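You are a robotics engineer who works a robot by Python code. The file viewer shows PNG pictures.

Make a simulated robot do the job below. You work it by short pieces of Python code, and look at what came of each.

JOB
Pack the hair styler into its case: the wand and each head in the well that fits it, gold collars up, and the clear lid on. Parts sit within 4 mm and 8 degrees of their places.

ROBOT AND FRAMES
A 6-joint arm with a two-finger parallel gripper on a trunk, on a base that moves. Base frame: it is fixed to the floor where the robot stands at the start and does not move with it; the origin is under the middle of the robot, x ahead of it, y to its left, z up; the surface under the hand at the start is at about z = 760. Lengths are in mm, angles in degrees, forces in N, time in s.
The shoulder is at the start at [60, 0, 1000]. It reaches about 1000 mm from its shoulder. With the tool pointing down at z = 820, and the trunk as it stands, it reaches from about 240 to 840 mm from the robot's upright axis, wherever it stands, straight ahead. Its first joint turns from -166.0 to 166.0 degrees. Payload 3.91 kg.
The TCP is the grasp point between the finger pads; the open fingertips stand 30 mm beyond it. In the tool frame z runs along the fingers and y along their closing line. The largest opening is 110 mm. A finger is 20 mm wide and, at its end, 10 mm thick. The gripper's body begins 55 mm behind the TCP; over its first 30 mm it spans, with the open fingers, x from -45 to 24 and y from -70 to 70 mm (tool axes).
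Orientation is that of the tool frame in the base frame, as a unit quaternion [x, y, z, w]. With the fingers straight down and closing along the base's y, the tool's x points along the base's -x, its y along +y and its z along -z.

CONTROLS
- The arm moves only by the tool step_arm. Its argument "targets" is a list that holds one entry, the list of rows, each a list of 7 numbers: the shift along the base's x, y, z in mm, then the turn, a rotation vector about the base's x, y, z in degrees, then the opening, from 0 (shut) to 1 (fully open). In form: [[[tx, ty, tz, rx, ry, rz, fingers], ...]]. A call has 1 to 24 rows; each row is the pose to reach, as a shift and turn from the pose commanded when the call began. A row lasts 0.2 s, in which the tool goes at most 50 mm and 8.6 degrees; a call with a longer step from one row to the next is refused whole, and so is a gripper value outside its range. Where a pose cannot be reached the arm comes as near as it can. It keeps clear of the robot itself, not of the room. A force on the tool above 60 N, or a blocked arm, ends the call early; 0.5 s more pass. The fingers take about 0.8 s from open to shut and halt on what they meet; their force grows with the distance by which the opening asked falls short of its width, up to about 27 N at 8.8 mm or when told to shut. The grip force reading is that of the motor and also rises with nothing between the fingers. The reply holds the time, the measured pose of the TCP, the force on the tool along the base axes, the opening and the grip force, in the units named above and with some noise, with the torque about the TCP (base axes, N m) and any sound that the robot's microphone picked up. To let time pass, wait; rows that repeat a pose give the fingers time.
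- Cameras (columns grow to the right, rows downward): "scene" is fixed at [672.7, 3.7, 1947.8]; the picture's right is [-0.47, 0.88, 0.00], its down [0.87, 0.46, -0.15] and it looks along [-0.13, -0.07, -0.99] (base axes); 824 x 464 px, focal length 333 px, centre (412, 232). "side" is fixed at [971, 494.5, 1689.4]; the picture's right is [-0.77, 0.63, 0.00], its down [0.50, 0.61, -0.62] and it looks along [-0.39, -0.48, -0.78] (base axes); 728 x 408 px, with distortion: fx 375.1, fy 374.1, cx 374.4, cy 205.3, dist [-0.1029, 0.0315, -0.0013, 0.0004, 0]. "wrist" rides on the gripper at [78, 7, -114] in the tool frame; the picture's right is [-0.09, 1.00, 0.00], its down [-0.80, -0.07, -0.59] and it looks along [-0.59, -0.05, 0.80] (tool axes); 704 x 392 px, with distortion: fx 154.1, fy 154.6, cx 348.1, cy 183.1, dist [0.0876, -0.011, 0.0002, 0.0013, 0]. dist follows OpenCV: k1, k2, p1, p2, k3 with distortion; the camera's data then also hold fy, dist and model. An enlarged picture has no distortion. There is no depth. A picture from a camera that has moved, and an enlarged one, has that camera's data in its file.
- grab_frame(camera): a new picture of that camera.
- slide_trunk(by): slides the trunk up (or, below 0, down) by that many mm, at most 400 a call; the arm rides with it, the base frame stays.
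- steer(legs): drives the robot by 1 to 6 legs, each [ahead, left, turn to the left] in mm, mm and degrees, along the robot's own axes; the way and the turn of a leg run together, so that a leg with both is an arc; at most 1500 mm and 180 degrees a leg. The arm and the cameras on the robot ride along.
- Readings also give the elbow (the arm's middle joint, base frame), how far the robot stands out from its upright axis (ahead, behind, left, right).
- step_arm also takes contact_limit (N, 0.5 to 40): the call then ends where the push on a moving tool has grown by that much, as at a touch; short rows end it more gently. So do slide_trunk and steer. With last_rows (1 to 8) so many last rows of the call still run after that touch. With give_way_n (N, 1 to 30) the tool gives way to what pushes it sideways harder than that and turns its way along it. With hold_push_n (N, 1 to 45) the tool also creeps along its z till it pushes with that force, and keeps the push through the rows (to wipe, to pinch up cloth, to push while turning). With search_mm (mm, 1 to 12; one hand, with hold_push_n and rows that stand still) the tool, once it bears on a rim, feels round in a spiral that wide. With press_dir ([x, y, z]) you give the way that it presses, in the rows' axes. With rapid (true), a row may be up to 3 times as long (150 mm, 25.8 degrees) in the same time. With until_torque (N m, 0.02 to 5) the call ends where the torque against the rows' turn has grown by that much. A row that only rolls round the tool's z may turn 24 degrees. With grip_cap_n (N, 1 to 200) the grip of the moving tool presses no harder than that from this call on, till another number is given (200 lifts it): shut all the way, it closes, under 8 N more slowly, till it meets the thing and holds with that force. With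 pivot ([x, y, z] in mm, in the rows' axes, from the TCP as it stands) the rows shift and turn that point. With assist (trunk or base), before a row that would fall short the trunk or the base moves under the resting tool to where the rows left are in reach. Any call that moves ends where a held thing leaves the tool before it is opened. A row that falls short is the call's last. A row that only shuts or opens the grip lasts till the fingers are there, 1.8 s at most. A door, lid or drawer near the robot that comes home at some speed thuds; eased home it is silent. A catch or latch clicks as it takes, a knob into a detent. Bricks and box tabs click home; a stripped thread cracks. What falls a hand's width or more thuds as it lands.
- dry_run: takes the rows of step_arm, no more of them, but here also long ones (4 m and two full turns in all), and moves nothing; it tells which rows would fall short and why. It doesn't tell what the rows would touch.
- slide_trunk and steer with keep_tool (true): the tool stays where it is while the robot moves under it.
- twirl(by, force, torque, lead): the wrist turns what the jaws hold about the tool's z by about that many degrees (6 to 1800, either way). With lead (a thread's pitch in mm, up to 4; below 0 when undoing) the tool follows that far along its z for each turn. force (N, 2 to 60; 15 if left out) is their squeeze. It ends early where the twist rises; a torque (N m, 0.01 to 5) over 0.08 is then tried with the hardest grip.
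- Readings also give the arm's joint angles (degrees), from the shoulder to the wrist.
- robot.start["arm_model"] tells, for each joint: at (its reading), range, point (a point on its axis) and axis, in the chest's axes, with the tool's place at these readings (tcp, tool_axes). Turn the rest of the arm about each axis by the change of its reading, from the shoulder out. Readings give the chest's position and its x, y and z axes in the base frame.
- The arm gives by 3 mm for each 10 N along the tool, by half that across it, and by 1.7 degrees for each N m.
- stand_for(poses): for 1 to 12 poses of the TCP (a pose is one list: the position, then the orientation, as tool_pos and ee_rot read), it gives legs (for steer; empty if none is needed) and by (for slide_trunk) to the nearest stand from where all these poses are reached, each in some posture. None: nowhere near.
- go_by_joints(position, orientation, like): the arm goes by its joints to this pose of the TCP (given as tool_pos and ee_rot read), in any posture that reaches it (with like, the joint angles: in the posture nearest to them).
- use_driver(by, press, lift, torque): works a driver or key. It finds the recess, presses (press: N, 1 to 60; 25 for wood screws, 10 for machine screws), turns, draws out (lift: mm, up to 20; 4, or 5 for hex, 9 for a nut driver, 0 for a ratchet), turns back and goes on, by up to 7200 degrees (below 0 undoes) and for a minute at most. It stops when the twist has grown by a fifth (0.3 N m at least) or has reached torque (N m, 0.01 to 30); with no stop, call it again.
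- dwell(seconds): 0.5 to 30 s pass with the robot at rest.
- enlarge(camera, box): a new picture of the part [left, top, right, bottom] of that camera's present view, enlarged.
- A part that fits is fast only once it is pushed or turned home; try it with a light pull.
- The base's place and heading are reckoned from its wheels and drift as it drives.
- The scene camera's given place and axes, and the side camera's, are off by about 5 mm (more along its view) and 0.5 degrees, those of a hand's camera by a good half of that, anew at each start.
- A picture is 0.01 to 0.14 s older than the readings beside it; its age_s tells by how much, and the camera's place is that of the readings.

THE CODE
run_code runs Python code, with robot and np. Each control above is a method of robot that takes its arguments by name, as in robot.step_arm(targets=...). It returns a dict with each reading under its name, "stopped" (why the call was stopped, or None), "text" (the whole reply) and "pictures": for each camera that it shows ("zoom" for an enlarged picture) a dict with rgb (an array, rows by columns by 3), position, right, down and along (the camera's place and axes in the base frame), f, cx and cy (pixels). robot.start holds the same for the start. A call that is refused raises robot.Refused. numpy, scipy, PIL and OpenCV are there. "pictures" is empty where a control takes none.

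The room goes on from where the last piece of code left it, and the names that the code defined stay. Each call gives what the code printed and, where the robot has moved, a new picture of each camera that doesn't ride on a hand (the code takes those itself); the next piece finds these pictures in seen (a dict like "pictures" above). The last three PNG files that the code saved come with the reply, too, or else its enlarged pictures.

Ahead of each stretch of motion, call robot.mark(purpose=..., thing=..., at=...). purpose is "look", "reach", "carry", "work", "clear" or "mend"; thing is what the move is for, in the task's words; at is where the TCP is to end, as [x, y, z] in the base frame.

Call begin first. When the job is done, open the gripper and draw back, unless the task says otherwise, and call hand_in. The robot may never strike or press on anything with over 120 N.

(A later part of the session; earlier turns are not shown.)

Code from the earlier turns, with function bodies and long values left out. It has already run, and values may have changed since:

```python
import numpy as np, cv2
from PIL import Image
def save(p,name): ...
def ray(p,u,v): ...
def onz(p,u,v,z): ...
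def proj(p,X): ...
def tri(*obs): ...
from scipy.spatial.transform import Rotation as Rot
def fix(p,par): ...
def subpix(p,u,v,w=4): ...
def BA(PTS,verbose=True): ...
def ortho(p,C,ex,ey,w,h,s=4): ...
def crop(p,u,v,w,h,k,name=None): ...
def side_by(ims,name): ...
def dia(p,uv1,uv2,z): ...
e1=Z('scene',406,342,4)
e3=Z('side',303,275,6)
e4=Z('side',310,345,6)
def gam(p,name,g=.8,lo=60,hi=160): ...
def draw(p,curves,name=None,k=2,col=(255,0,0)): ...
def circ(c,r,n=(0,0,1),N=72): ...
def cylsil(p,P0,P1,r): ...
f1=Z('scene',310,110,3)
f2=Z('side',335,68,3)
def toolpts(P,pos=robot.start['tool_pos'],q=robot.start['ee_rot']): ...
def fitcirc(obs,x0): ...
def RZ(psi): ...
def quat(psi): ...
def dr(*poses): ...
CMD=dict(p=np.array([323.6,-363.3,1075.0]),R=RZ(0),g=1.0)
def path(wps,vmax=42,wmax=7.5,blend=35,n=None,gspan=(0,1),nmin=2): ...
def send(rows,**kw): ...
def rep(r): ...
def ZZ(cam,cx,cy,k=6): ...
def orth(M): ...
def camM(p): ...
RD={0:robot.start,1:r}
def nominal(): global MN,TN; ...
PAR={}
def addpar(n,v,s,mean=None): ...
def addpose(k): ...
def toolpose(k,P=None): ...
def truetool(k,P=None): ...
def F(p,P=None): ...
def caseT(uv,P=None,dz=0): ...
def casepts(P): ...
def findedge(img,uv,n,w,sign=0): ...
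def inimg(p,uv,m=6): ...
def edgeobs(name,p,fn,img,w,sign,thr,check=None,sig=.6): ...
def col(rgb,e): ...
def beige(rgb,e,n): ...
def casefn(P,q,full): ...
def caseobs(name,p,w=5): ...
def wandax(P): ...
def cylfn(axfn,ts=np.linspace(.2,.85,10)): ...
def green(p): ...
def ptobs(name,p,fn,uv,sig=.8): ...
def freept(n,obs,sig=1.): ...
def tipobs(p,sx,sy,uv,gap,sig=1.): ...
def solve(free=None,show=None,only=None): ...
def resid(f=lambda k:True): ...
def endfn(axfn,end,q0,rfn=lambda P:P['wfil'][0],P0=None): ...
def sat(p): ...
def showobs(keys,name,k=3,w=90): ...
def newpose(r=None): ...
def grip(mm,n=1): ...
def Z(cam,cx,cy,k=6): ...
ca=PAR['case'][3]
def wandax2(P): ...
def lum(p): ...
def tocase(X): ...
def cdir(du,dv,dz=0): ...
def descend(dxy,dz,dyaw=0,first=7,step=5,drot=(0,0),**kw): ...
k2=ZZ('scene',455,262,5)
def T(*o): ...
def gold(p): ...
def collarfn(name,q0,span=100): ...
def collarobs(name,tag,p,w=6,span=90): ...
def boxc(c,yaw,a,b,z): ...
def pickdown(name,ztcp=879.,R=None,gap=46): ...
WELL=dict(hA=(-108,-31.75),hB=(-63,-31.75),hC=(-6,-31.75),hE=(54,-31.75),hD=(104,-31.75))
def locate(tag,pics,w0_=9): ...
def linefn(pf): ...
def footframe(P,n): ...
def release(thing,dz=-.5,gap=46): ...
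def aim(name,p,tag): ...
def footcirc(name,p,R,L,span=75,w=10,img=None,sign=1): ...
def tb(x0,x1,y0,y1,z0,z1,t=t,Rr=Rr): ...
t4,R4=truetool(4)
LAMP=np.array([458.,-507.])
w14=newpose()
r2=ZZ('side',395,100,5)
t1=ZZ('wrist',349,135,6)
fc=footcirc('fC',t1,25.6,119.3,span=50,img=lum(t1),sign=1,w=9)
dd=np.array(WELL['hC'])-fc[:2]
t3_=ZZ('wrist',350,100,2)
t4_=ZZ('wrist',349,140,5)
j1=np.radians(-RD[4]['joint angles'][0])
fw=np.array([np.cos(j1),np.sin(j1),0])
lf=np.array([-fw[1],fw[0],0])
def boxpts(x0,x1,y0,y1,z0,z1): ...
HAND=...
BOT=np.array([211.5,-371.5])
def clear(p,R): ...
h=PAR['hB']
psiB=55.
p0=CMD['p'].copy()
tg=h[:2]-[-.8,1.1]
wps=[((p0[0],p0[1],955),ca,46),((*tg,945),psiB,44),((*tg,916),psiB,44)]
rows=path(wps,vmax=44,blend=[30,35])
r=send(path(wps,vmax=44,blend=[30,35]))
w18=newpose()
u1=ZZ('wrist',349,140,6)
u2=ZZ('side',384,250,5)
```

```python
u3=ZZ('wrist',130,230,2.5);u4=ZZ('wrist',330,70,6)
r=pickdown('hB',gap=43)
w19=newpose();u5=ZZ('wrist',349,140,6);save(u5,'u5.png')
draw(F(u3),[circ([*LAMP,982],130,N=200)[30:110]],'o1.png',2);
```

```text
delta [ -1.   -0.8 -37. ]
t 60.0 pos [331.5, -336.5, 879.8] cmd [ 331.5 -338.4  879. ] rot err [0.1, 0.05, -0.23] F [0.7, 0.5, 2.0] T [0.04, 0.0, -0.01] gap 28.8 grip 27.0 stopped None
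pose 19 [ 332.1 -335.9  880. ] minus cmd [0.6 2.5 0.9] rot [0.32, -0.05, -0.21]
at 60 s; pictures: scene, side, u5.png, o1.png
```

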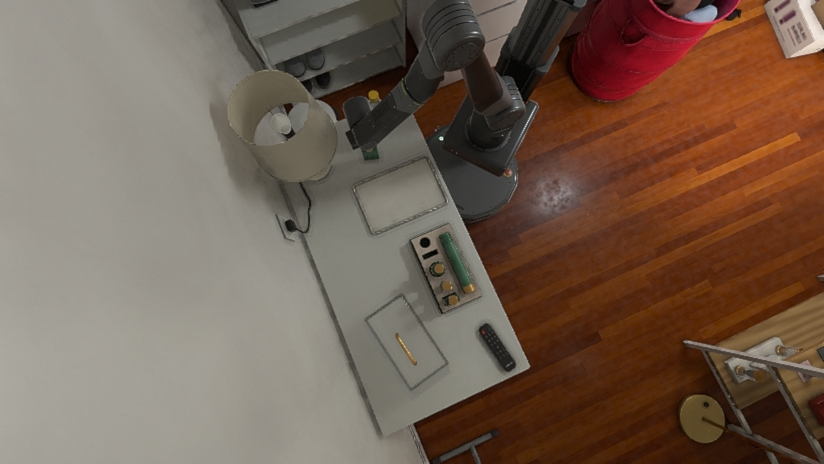

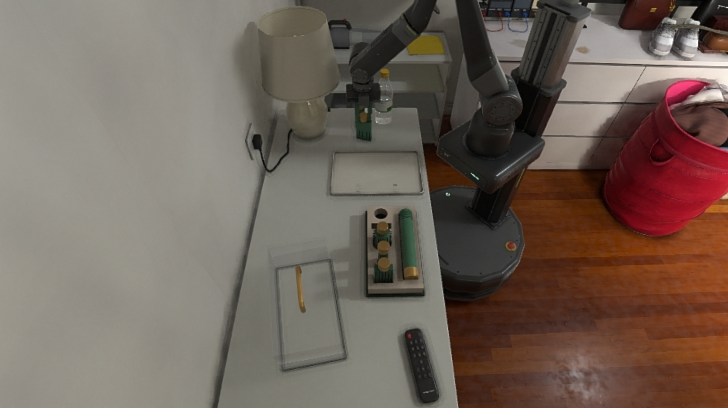

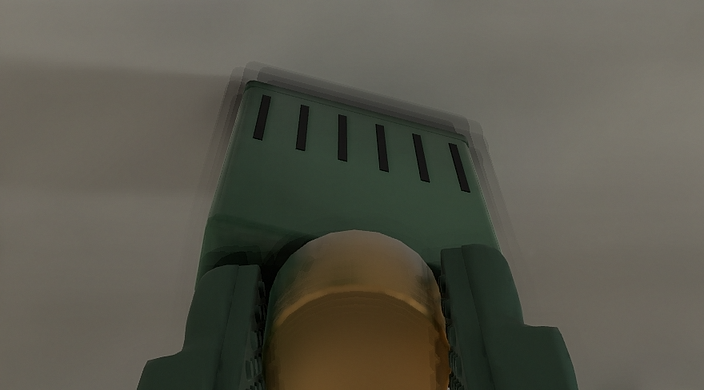

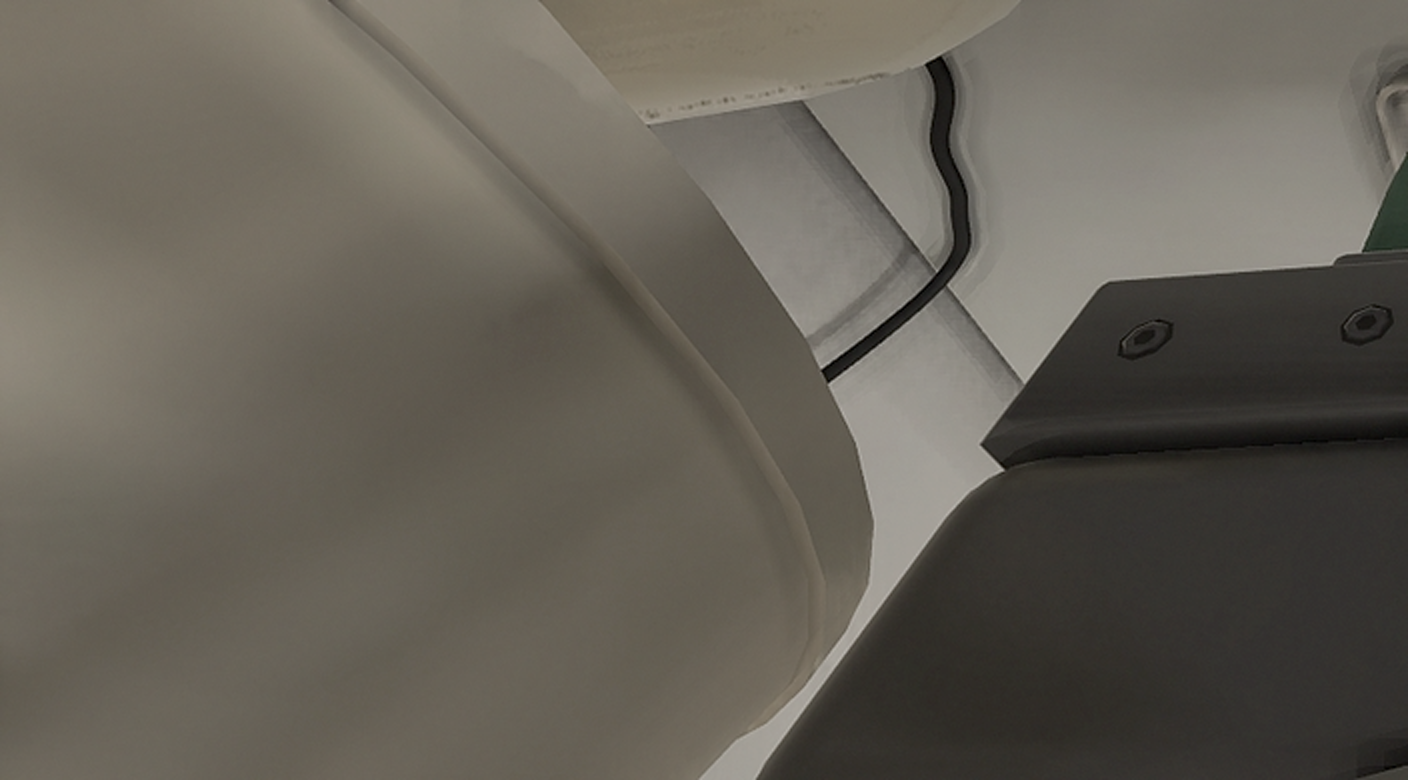

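```python
wp=caseT(WELL['hB'])[0];psi2=psiB+(ca+90-125.3)
robot.mark(purpose='carry',thing='flat nozzle head',at=[float(wp[0]),float(wp[1]),891.5])
p0=CMD['p'].copy();tg=wp[:2]-[-.7,1.4]
rows=path([((p0[0],p0[1],960),psiB),((*tg,963),psi2),((*tg,929),psi2)],vmax=42,wmax=8,blend=[50,32])
print(np.min([clear(CMD['p']+x[:3],Rot.from_rotvec(np.radians(x[3:6]))*CMD['R']) for x in rows],0))
r=send(rows);rep(r)
w20=newpose()
v1=ZZ('wrist',349,135,6);v2=ZZ('wrist',370,100,2);save(v2,'v2.png')
locate('v',[v2])
t20=truetool(20)[0];c=t20-[0,0,119.3]
im=draw(F(v1),[boxc(c,ca,8.5,27.5,c[2]+.7)],None,3);im2=draw(F(v1),[boxc(wp,ca,10,29,800)],None,3,(0,0,255))
Image.fromarray(np.vstack([im[150:700,550:1600],im2[150:700,550:1600]])).save('o1.png')
```

```text
[42.4 19.2]
t 64.1 pos [556.2, 24.9, 929.7] cmd [555.7  24.8 929. ] rot err [0.0, 0.0, 0.01] F [0.1, -0.1, -1.1] T [-0.02, 0.01, 0.0] gap 28.8 grip 26.6 stopped None
pose 20 [556.9  24.2 930.5] minus cmd [ 1.2 -0.6  1.5] rot [0.07, -0.09, -0.06]
p20 [-1.4, 1.16, 0.12, 0.01, 0.02, -0.01] +- [0.15, 0.15, 0.48, 0.05, 0.05, 0.05]
case_v0 n32 0.13
tool in case [-63.4 -32.7 130.6] minus cmd [-0.2  0.5  1.6]
at 64 s; pictures: scene, side, v2.png, o1.png
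```

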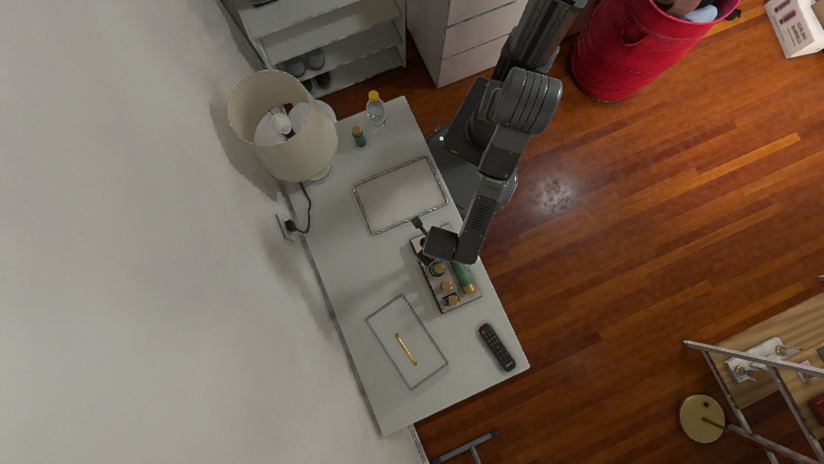

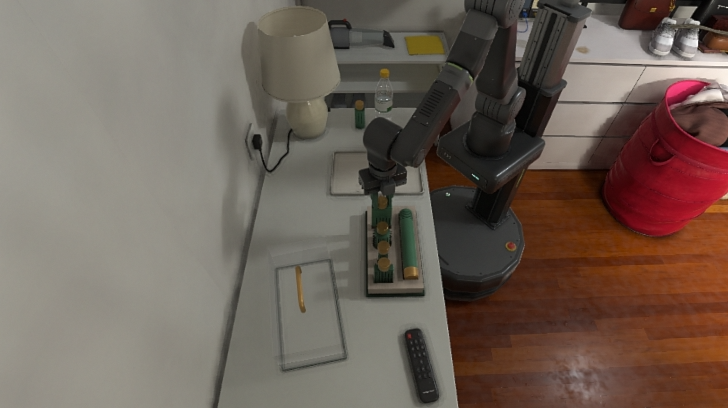

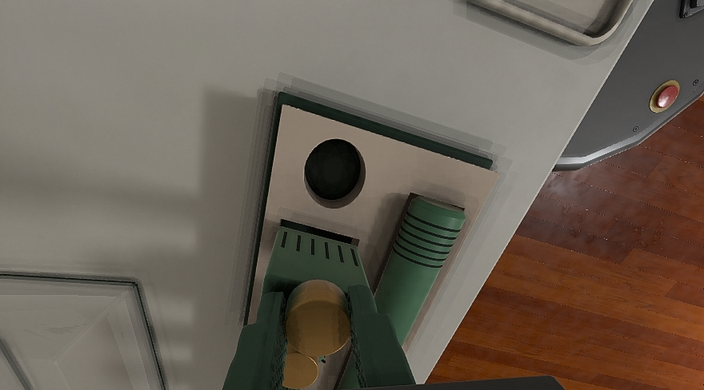

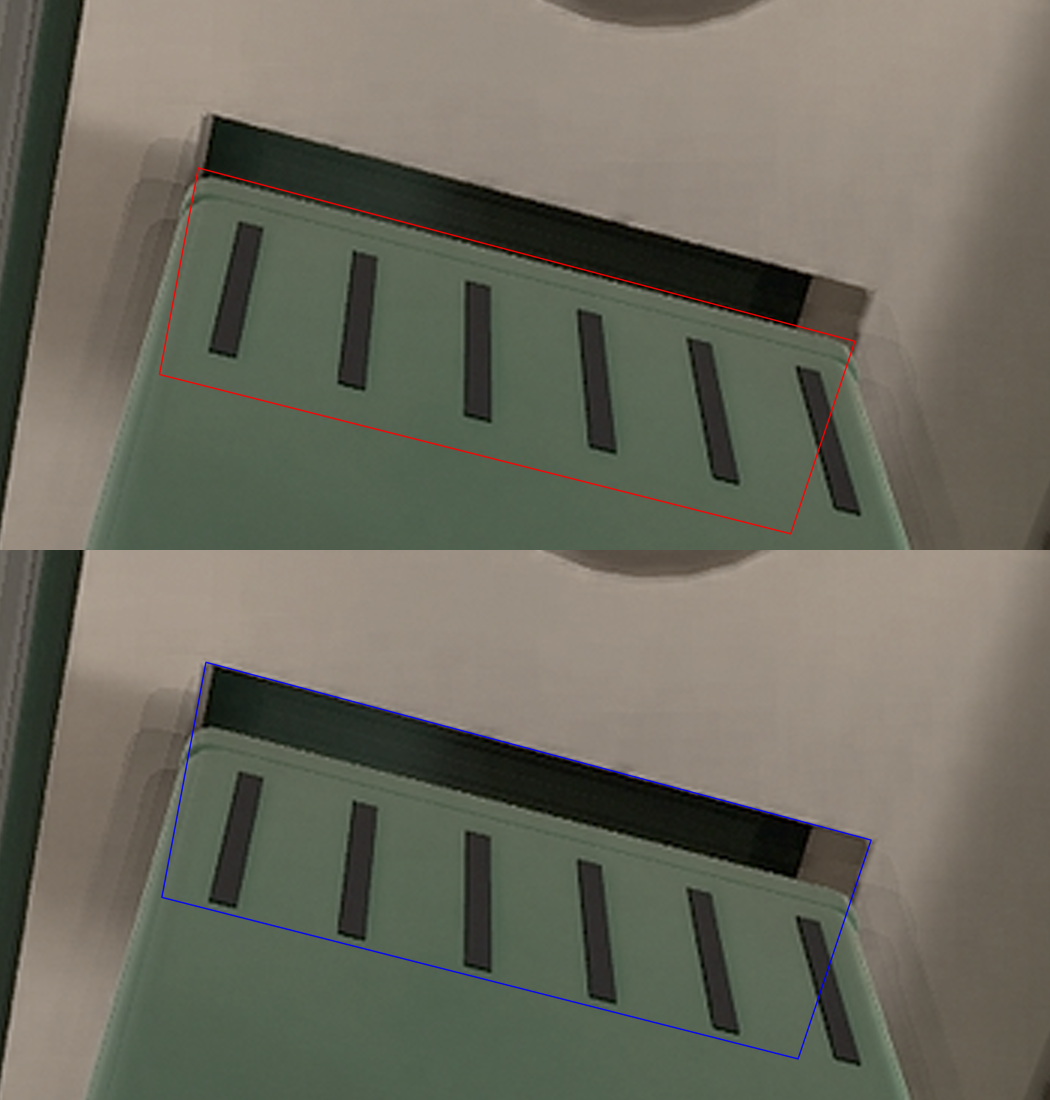

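```python
r=descend(cdir(-.1,.9),-38.6,0,first=4.8,contact_limit=4);rep(r)
w21=newpose();v3=ZZ('wrist',370,100,2);locate('x',[v3]);v4=ZZ('wrist',349,140,5);save(v4,'v4.png')
s=fitcirc([(u3,[(270,0),(345,85),(412,186),(437,262),(434,292)]),(f1,[(495,315),(365,447),(460,403),(465,243),(270,405)]),(f2,[(270,311),(345,292),(195,295),(375,265)])],[458,-507,982,130]);print(s)
best=[]
for psi in range(-80,-24,5):
    for lean in(0,5,10,15,20):
        R=RZ(psi)*Rot.from_euler('y',-lean,degrees=True)
        tcp=np.r_[PAR['hA'][:2],859]-R.apply([0,0,20])
        c=np.min([clear(tcp+[0,0,z],R) for z in(0,20,40)],0);best.append((c.min(),psi,lean,c.round(0).tolist(),R.apply([0,0,-1]).round(2).tolist()))
for b in sorted(best,reverse=True)[:10]:print(b)
```

```text
t 66.1 pos [555.6, 27.0, 891.2] cmd [555.   25.3 890.4] rot err [0.16, -0.03, 0.01] F [0.0, -0.3, 1.5] T [0.01, -0.02, 0.0] gap 28.8 grip 26.1 stopped None
pose 21 [555.9  26.2 891.2] minus cmd [0.9 0.9 0.8] rot [0.14, -0.17, -0.08]
p21 [-1.4, 0.65, 0.37, 0.01, 0.01, -0.01] +- [0.12, 0.12, 0.44, 0.05, 0.05, 0.05]
case_x0 n28 0.22
tool in case [-62.8 -30.9  91.6] minus cmd [-0.5  1.6  1.2]
(array([ 458. , -506.9,  979.2,  129.5]), np.float64(2.534340416806913))
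(np.float64(18.35917133722745), -45, 10, [18.0, 25.0], [-0.12, 0.12, 0.98])
(np.float64(18.13112983897575), -45, 5, [18.0, 18.0], [-0.06, 0.06, 1.0])
(np.float64(17.177397635946846), -50, 5, [25.0, 17.0], [-0.06, 0.07, 1.0])
(np.float64(17.01593341130858), -50, 10, [17.0, 24.0], [-0.11, 0.13, 0.98])
(np.float64(16.626675553841643), -55, 5, [21.0, 17.0], [-0.05, 0.07, 1.0])
(np.float64(16.423394289686293), -60, 5, [16.0, 16.0], [-0.04, 0.08, 1.0])
(np.float64(12.369607197894972), -65, 5, [12.0, 17.0], [-0.04, 0.08, 1.0])
(np.float64(12.1301100405052), -55, 10, [12.0, 23.0], [-0.1, 0.14, 0.98])
(np.float64(11.827481933657502), -40, 15, [12.0, 34.0], [-0.2, 0.17, 0.97])
(np.float64(11.472117543711391), -45, 0, [18.0, 11.0], [0.0, 0.0, 1.0])
at 66 s; pictures: scene, side, v4.png
```

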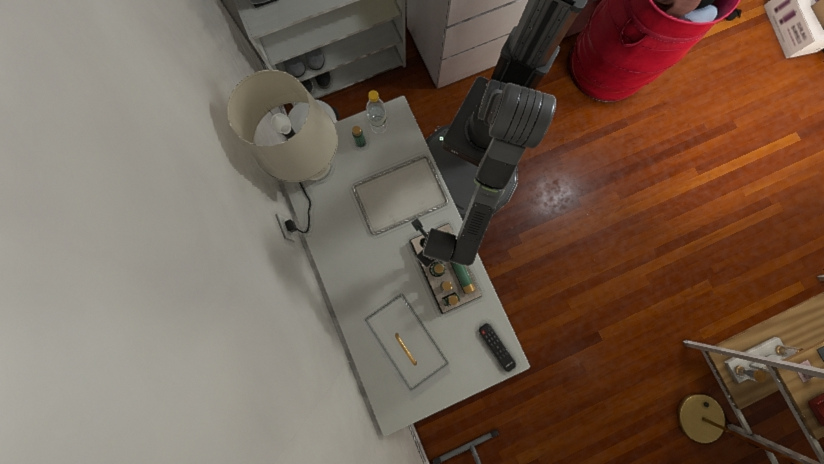

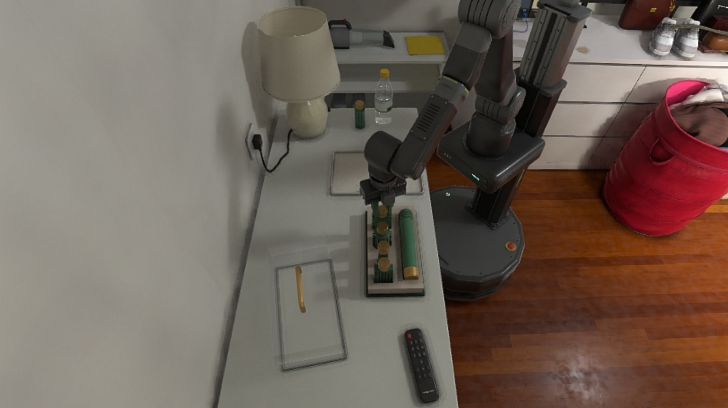

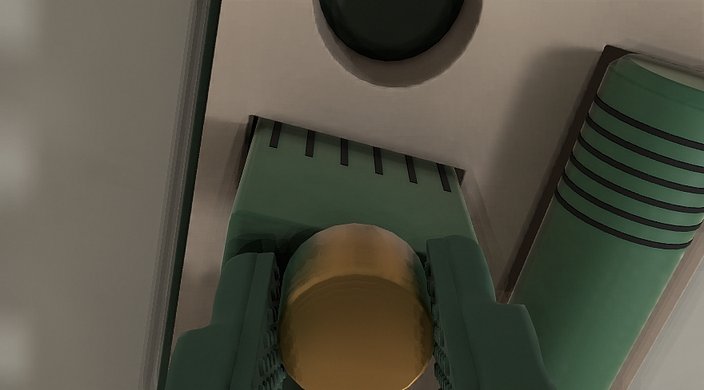

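```python
LAMP=s[0][:2]
def RL(psi,lean):return RZ(psi)*Rot.from_euler('y',-lean,degrees=True)
def clear2(p,R):
    w=np.array(p)+R.apply([0,0,-205]);d=w[:2]-[60,0];a=np.arctan2(d[1],d[0])+np.arcsin(66/np.linalg.norm(d));fw=np.array([np.cos(a),np.sin(a),0]);lf=np.array([-fw[1],fw[0],0])
    B=boxpts(-42,42,-48,105,-45,45);X=w+B[:,:1]*fw+B[:,1:2]*lf+B[:,2:]*[0,0,1]
    rl=np.interp(X[:,2],[979,1180],[131,102]);return (*clear(p,R),(np.linalg.norm(X[:,:2]-LAMP,axis=1)-rl).min())
def chk(rows):
    allr=np.vstack([np.zeros(7),rows]);allr=np.vstack([allr,(allr[1:]+allr[:-1])/2])
    return np.min([clear2(CMD['p']+x[:3],Rot.from_rotvec(np.radians(x[3:6]))*CMD['R']) for x in allr],0)
h=PAR['hA'];RA=RL(-48,7);tcpA=np.r_[h[:2],859.5]-RA.apply([0,0,20]);print(tcpA,clear2(tcpA,RA))
p0=CMD['p'].copy();tg=tcpA[:2]-[-.3,1.5]
wps=[((p0[0],p0[1],955),psi2,44),((315,-310,950),RA,44),((*tg,940),RA,44),((*tg,914),RA,44)]
rows=path(wps,vmax=42,wmax=8,blend=[30,60,25]);c=chk(rows);print(c,len(rows));assert c.min()>14
release('flat nozzle head',dz=0,gap=44)
robot.mark(purpose='reach',thing='thick barrel head',at=tcpA.round(1).tolist())
r=send(rows);rep(r)
w22=newpose();save(w22,'w22.png')
y1=ZZ('wrist',349,140,6);y2=ZZ('side',360,90,4);save(y2,'y2.png')
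aim('hA',y1,'y1')
draw(F(y1),[circ(h,14.8),circ([h[0],h[1],761],18.5)],'o1.png',2);
```

```text
[ 299.  -399.1  879.4] (np.float64(22.6099477755411), np.float64(24.773940866562544), np.float64(44.21572945337594))
[21.9 19.1 47.8] 22
t 66.9 pos [554.0, 26.4, 890.1] cmd [555.   25.3 890.4] rot err [0.0, 0.0, 0.01] F [0.2, 0.5, -0.1] T [0.01, -0.03, 0.02] gap 44.1 grip 0.1 stopped None
t 72.7 pos [299.7, -399.2, 913.0] cmd [ 299.3 -400.6  914. ] rot err [0.13, 0.03, -0.14] F [0.7, 0.6, 1.5] T [-0.01, -0.02, 0.01] gap 43.2 grip 0.1 stopped None
pose 22 [ 298.3 -401.4  914.6] minus cmd [-1.1 -0.8  0.6] rot [0.0, 0.0, -0.24]
p22 [0.7, 0.73, 0.21, 0.0, -0.0, 0.0] +- [0.19, 0.23, 0.38, 0.05, 0.05, 0.05]
col_hA_y1 n21 0.22
tool [ 299.  -400.6  914.8] minus cmd [-0.4 -0.1  0.8] head [ 300.7 -400.9  869.7]
at 73 s; pictures: scene, side, w22.png, y2.png, o1.png
```

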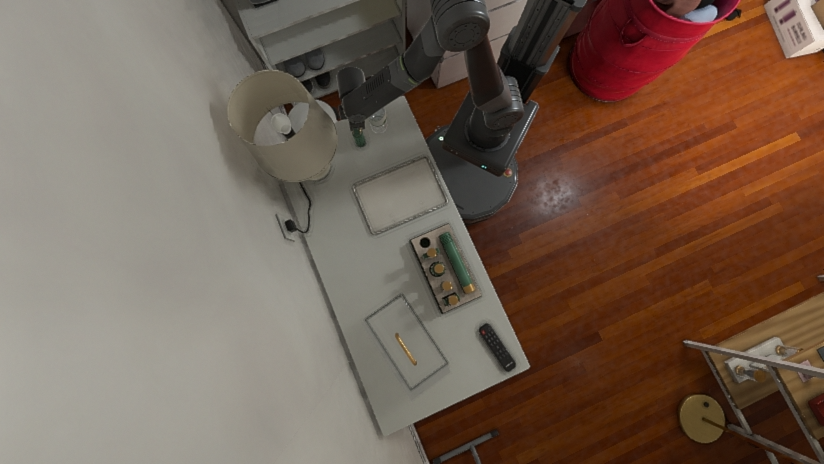

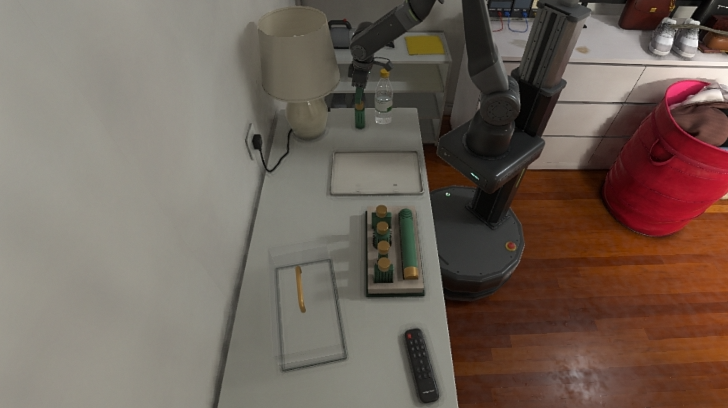

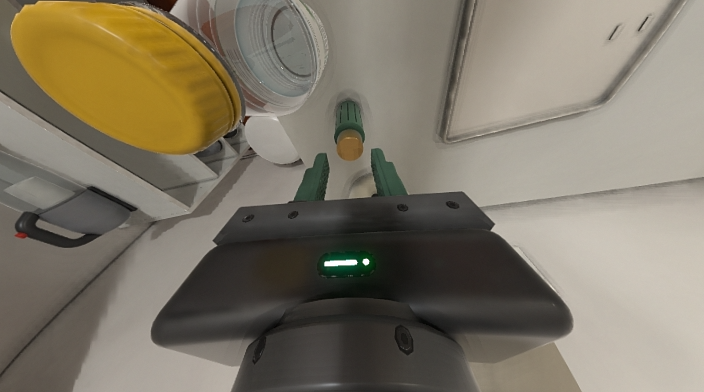

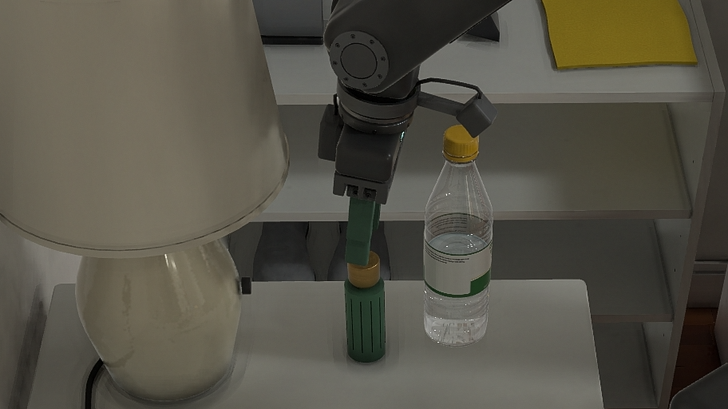

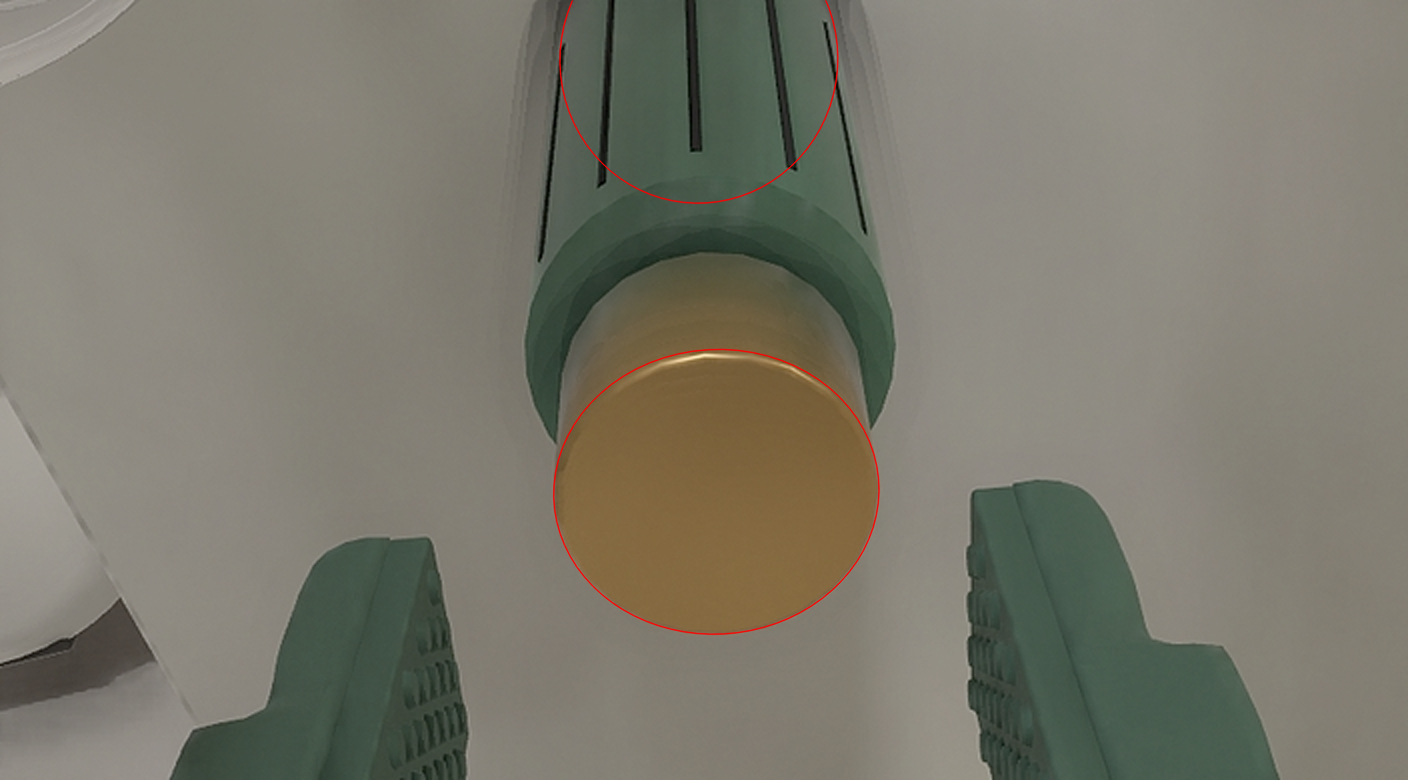

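```python
s=fitcirc([(w22,[(10,30),(60,108),(120,140),(170,153),(80,3),(150,30)]),(w14,[(121,55),(150,30),(190,140),(135,100),(205,35)]),(r2,[(311,52),(289,62),(333,64)])],[213,-370,981,15]);print(s)
t,Rr=truetool(22);print('cap in tool',Rr.T@(s[0][:3]-t),'after descent',Rr.T@(s[0][:3]-tcpA))
y3=ZZ('side',380,70,6)
draw(F(y3),tb(66,99,-7,21,-102,-137,t,Rr)+[circ(s[0][:3],s[0][3])],'o1.png',2);
```

```text
(array([ 209.5, -373.2,  973.1,   17. ]), np.float64(2.055511405528268))
cap in tool [ 72.3 -48.4 -67.6] after descent [  66.9  -49.6 -102.7]
at 73 s; pictures: o1.png
```

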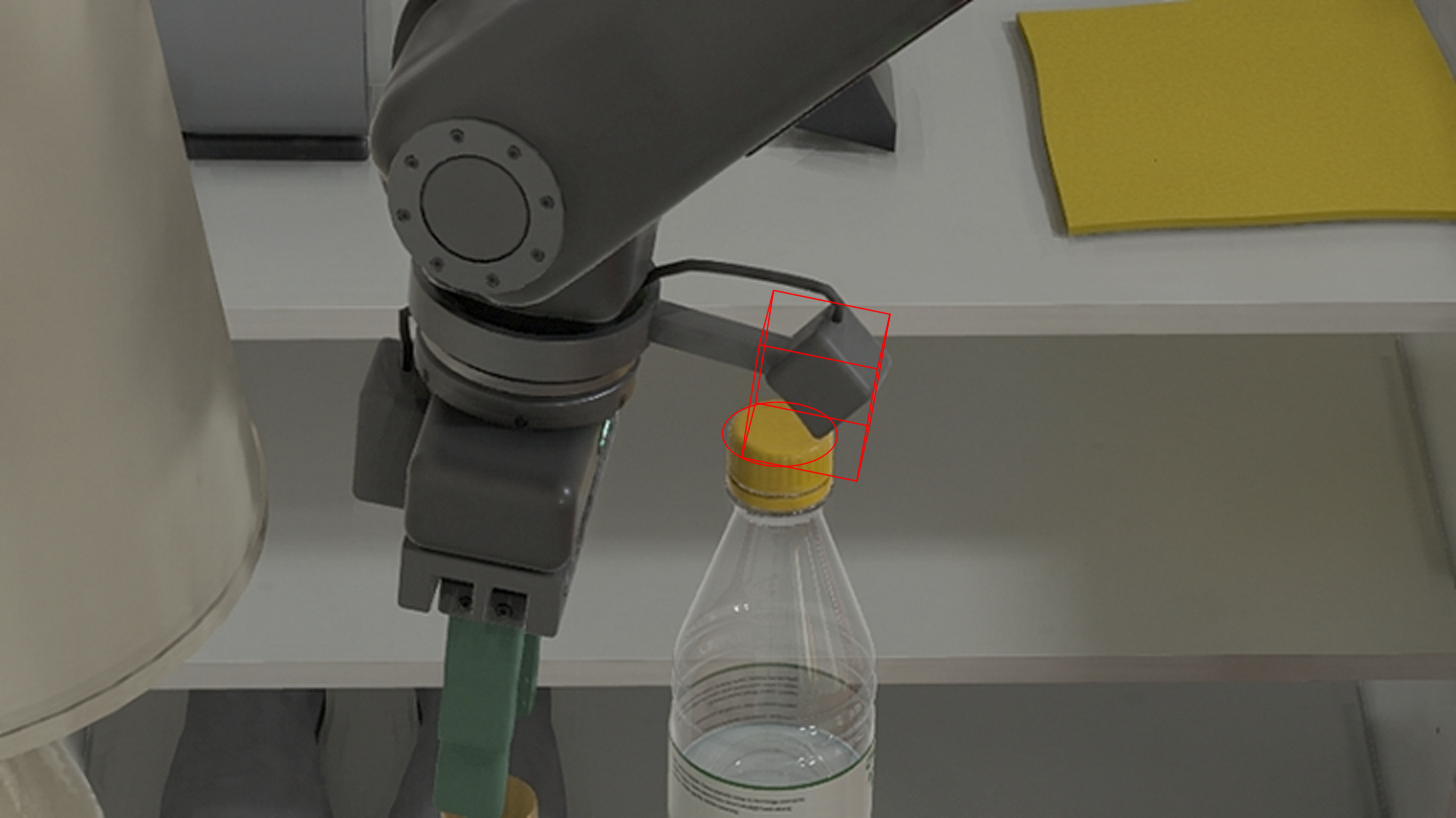

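```python
d=tcpA-t-[0,.4,0];print(d)
rows=path([(CMD['p']+d*[1,1,.45],RA,43),(CMD['p']+d,RA,43)],vmax=16)
r=send(np.vstack([rows,np.r_[rows[-1,:6],0]]));rep(r)
w23=newpose();y4=ZZ('wrist',349,130,5);save(y4,'y4.png');y5=ZZ('side',360,90,4);save(y5,'y5.png')
```

```text
[  0.1   1.2 -35.5]
t 74.7 pos [299.4, -397.9, 877.7] cmd [ 299.4 -399.4  878.5] rot err [0.13, 0.03, -0.14] F [-0.1, 0.2, 1.0] T [0.01, -0.03, 0.0] gap 28.5 grip 26.9 stopped None
pose 23 [ 299.5 -398.4  878.8] minus cmd [0.1 1.  0.3] rot [0.18, 0.1, -0.25]
at 75 s; pictures: scene, side, y4.png, y5.png
```

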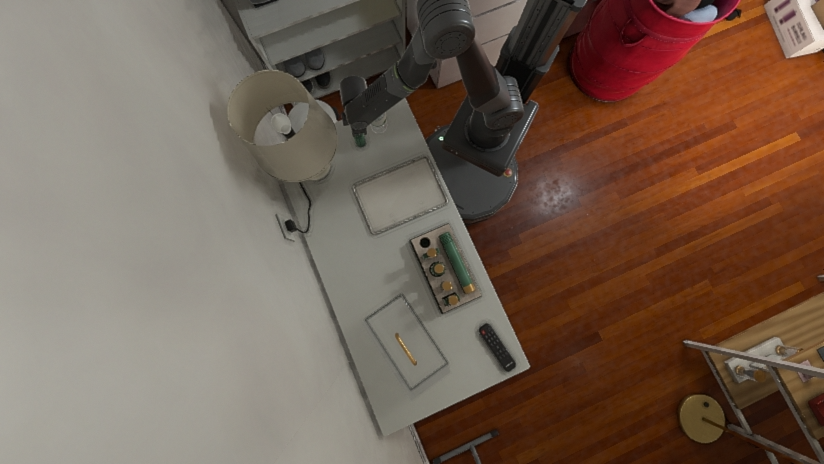

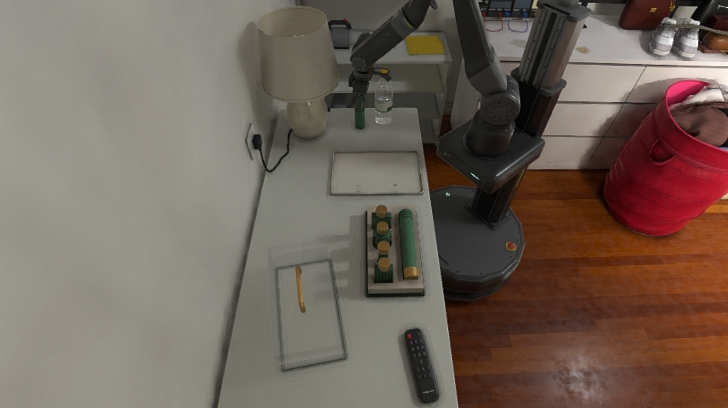

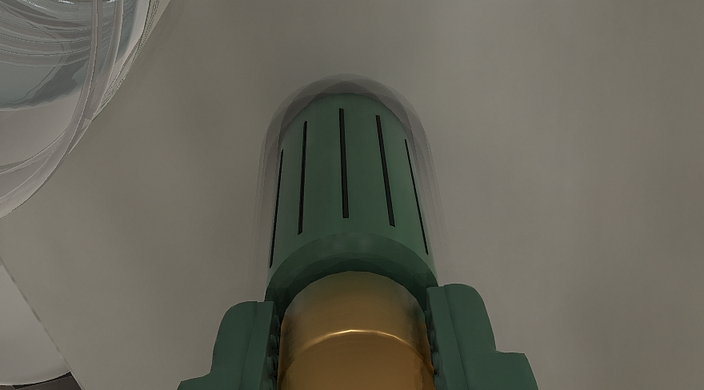

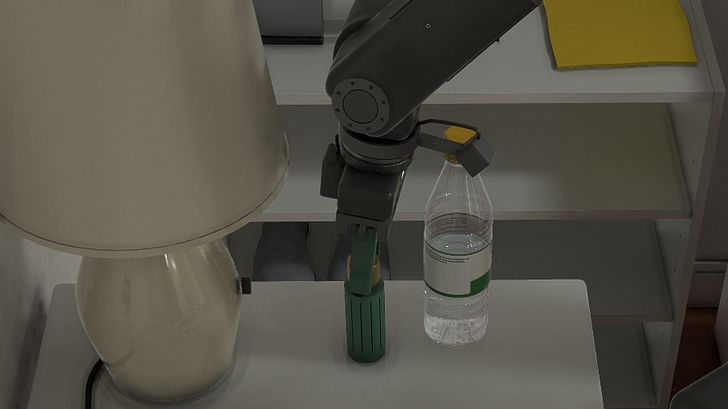

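```python
wp=caseT(WELL['hA'])[0];psiA=48.;RA2=RL(psiA,7)
tA=wp[:2]-2.44*np.array([np.cos(np.radians(psiA)),np.sin(np.radians(psiA))])
robot.mark(purpose='carry',thing='thick barrel head',at=[float(tA[0]),float(tA[1]),890.5])
p0=CMD['p'].copy();tg=tA-[-.6,1.2]
rows=path([((p0[0],p0[1],945),RA),((322,-315,955),RA),((*tg,958),RA2),((*tg,928),RA2)],vmax=42,wmax=8,blend=[30,55,26])
c=chk(rows);print(c,len(rows));assert c.min()>14
r=send(rows);rep(r)
w24=newpose()
z1=ZZ('wrist',349,122,6);z2=ZZ('wrist',370,100,2);save(z2,'z2.png')
locate('z',[z2])
fc=footcirc('fA',z1,18.5,118.3,span=60,img=lum(z1),sign=1,w=16)
```

```text
[22.7 19.9 43.6] 19
t 79.6 pos [527.7, -10.1, 928.1] cmd [526.1 -12.2 928. ] rot err [0.28, -0.03, 0.01] F [-0.4, 0.3, -0.5] T [0.0, 0.02, 0.01] gap 28.5 grip 26.7 stopped None
pose 24 [528.4 -11.2 927.4] minus cmd [ 2.3  0.9 -0.6] rot [0.34, -0.11, -0.1]
p24 [-1.78, 0.62, -0.24, 0.0, 0.02, 0.0] +- [0.23, 0.21, 0.62, 0.05, 0.05, 0.05]
case_z0 n20 0.48
tool in case [-109.5  -32.3  127.1] minus cmd [ 0.5  1.5 -0.8]
fA n25 0.42
foot in case [-106.1  -32.9    8.8]
at 80 s; pictures: scene, side, z2.png, foot.png
```

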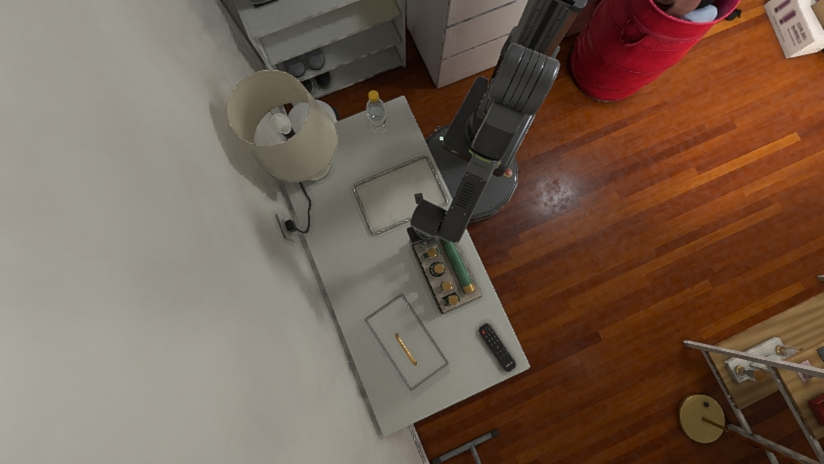

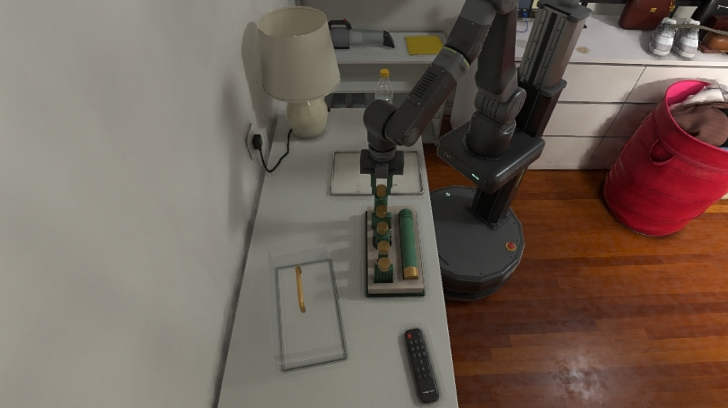

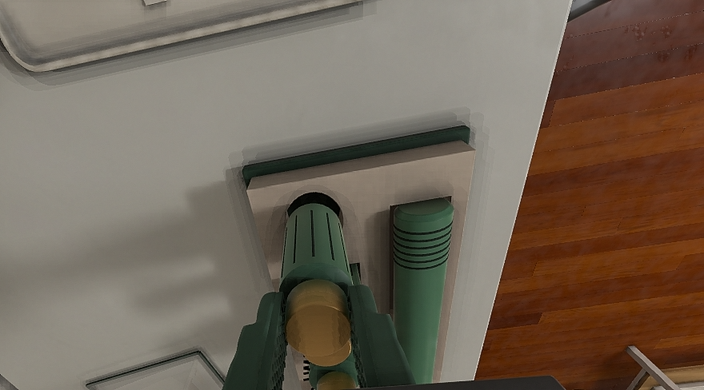

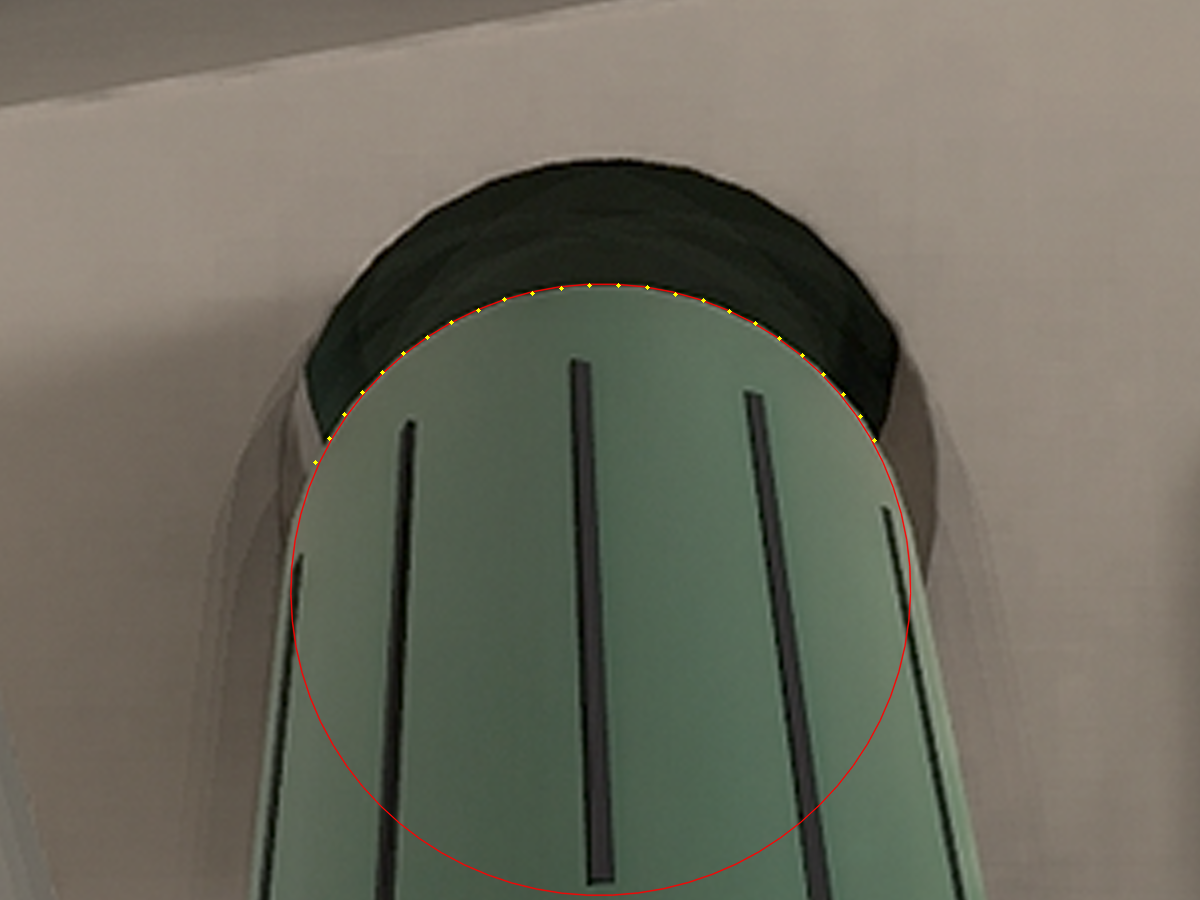

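```python
r=descend(cdir(-1.45,.85),-37.5,0,first=4.6,contact_limit=4);rep(r)
w25=newpose();z3=ZZ('wrist',370,100,2);locate('y',[z3]);z4=ZZ('wrist',349,130,5);save(z4,'z4.png')
z5=ZZ('scene',480,230,2.2);save(z5,'z5.png');z6=ZZ('side',470,290,2);save(z6,'z6.png')
```

```text
STOPPED stopped in row 8: the force on the tool changed by as much as was asked; the commanded pose now lies on the row's line, as far along as the tool got
t 82.0 pos [524.9, -10.6, 889.5] cmd [524.9 -10.6 889.5] rot err [0.35, 0.13, -0.09] F [-1.2, 0.5, 1.1] T [0.04, 0.04, 0.01] gap 28.5 grip 27.0 stopped stopped in row 8: the force on the tool changed by as much as was asked; the commanded pose now lies on the row's line, as far along as the tool got
pose 25 [524.2 -12.  890.5] minus cmd [-0.7 -1.4  1. ] rot [0.5, -0.08, -0.0]
p25 [0.7, 0.04, -0.06, -0.0, -0.01, -0.01] +- [0.27, 0.31, 0.6, 0.05, 0.05, 0.05]
case_y0 n14 0.30
tool in case [-111.7  -31.7   90.4] minus cmd [-0.  -1.4  0.9]
at 82 s; pictures: scene, side, z4.png, z5.png, z6.png
```

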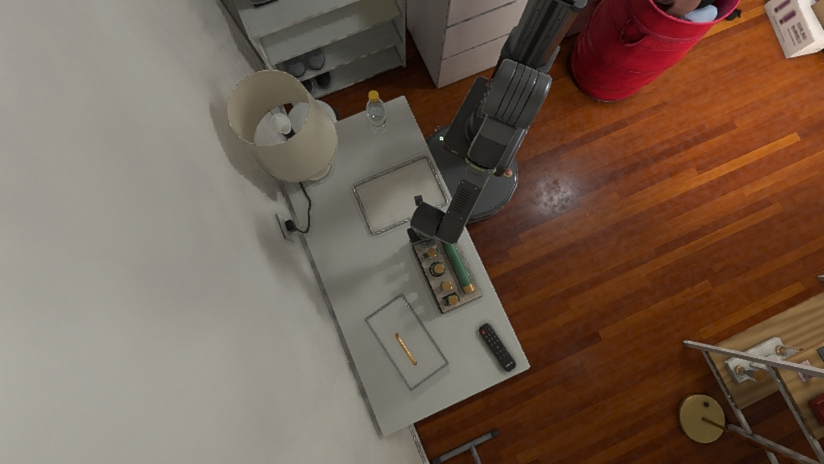

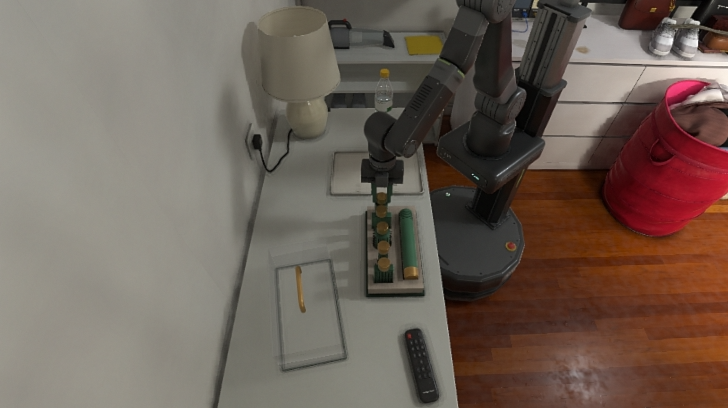

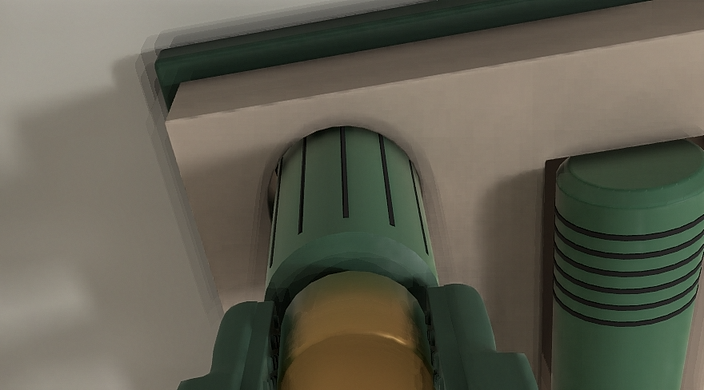

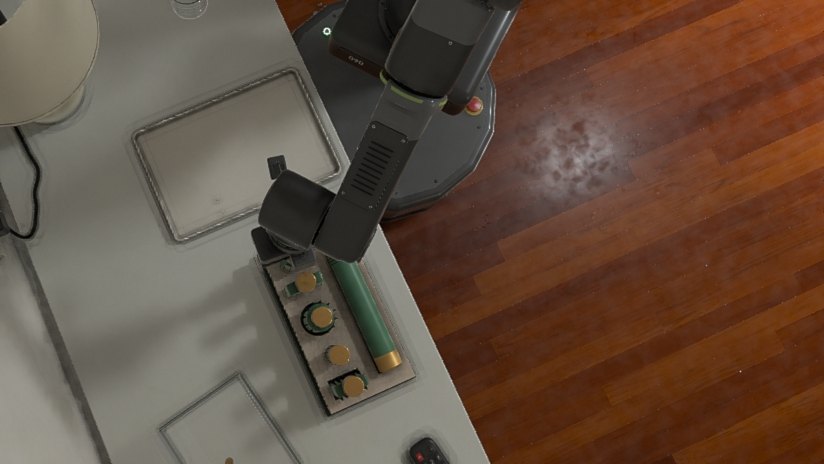

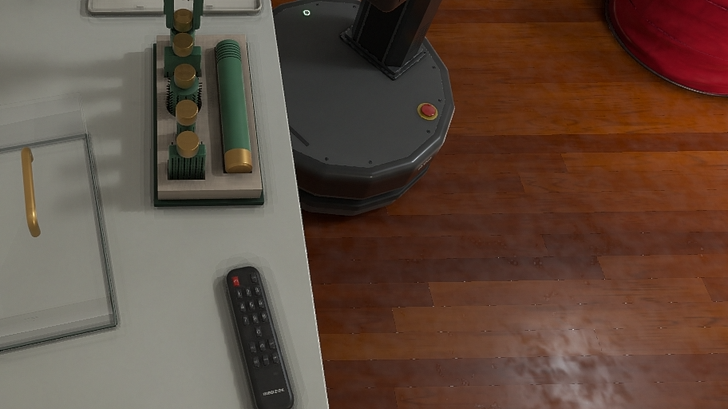

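```python
CMD['p']=np.array([525.,-13.,890.3])
L1=ZZ('scene',395,315,6);L2=ZZ('scene',415,365,6);L3=ZZ('side',303,283,6);L4=ZZ('side',310,345,6);L5=ZZ('scene',405,348,6)
addpar('hand',[857,92,901,62.4,6.5],[20,20,20,5,2])
def handax(P,n='hand'):
    x=P[n];a=np.array([np.cos(np.radians(x[3])),np.sin(np.radians(x[3])),0]);return x[:3]-a*50,x[:3]+a*50,x[4]
for w in(9,4):
    for n,p in(('L5',L5),('L3',L3)):edgeobs('hd_'+n,p,cylfn(handax,np.linspace(.2,.8,12)),gold(p),w,1,2)
    solve(['hand'],only=lambda k:k.startswith('hd_'))
resid(lambda k:k.startswith('hd_'))
Lc=[T((e1,395,40),(e3,532,104)),T((e1,247,143),(e3,205,163)),T((e1,432,428),(e4,211,358)),T((e1,582,318),(e4,575,283))]
print(Lc);Lm=np.mean([q[0] for q in Lc],0);print(Lm)
for u,v in((300,300),(325,400),(280,100)):print('edge v',tocase(onz(F(z6),u,v,760)))
lid0=Lm.copy();la=PAR['hand'][3]
def gimg(p,lo=50,hi=170):
    q=dict(p);q['rgb']=(255*np.clip((p['rgb']-lo*1.)/(hi-lo),0,1)**1.33).astype(np.uint8);return q
for p,n in((L1,'o1.png'),(L3,'o2.png'),(L5,'o3.png')):
    A,B,rr=handax(PAR);draw(F(gimg(p)),[boxc(lid0,la,142,78,760.5),boxc(lid0,la,142,78,881)]+cylsil(F(p),A,B,rr),n)
```

```text
hand [853.13, 89.92, 930.96, 62.42, 5.53] +- [9.13, 17.72, 11.87, 0.11, 0.09]
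hand [855.38, 92.78, 925.13, 62.45, 5.55] +- [9.34, 17.74, 12.4, 0.12, 0.09]
hd_L5 n24 0.11; hd_L3 n24 0.62
[(array([722.3,   3.1, 763. ]), [0.4, 0.4]), (array([861.1, -68.8, 762.6]), [0.0, 0.0]), (array([991.3, 184.2, 763.2]), [0.6, 0.6]), (array([854.9, 255.6, 759.6]), [1.3, 1.3])]
[857.4  93.5 762.1]
edge v [273.3 111.8 -40.1]
edge v [390.7 125.9 -40.1]
edge v [-35.  121.8 -40.1]
at 82 s; pictures: o1.png, o2.png, o3.png
```

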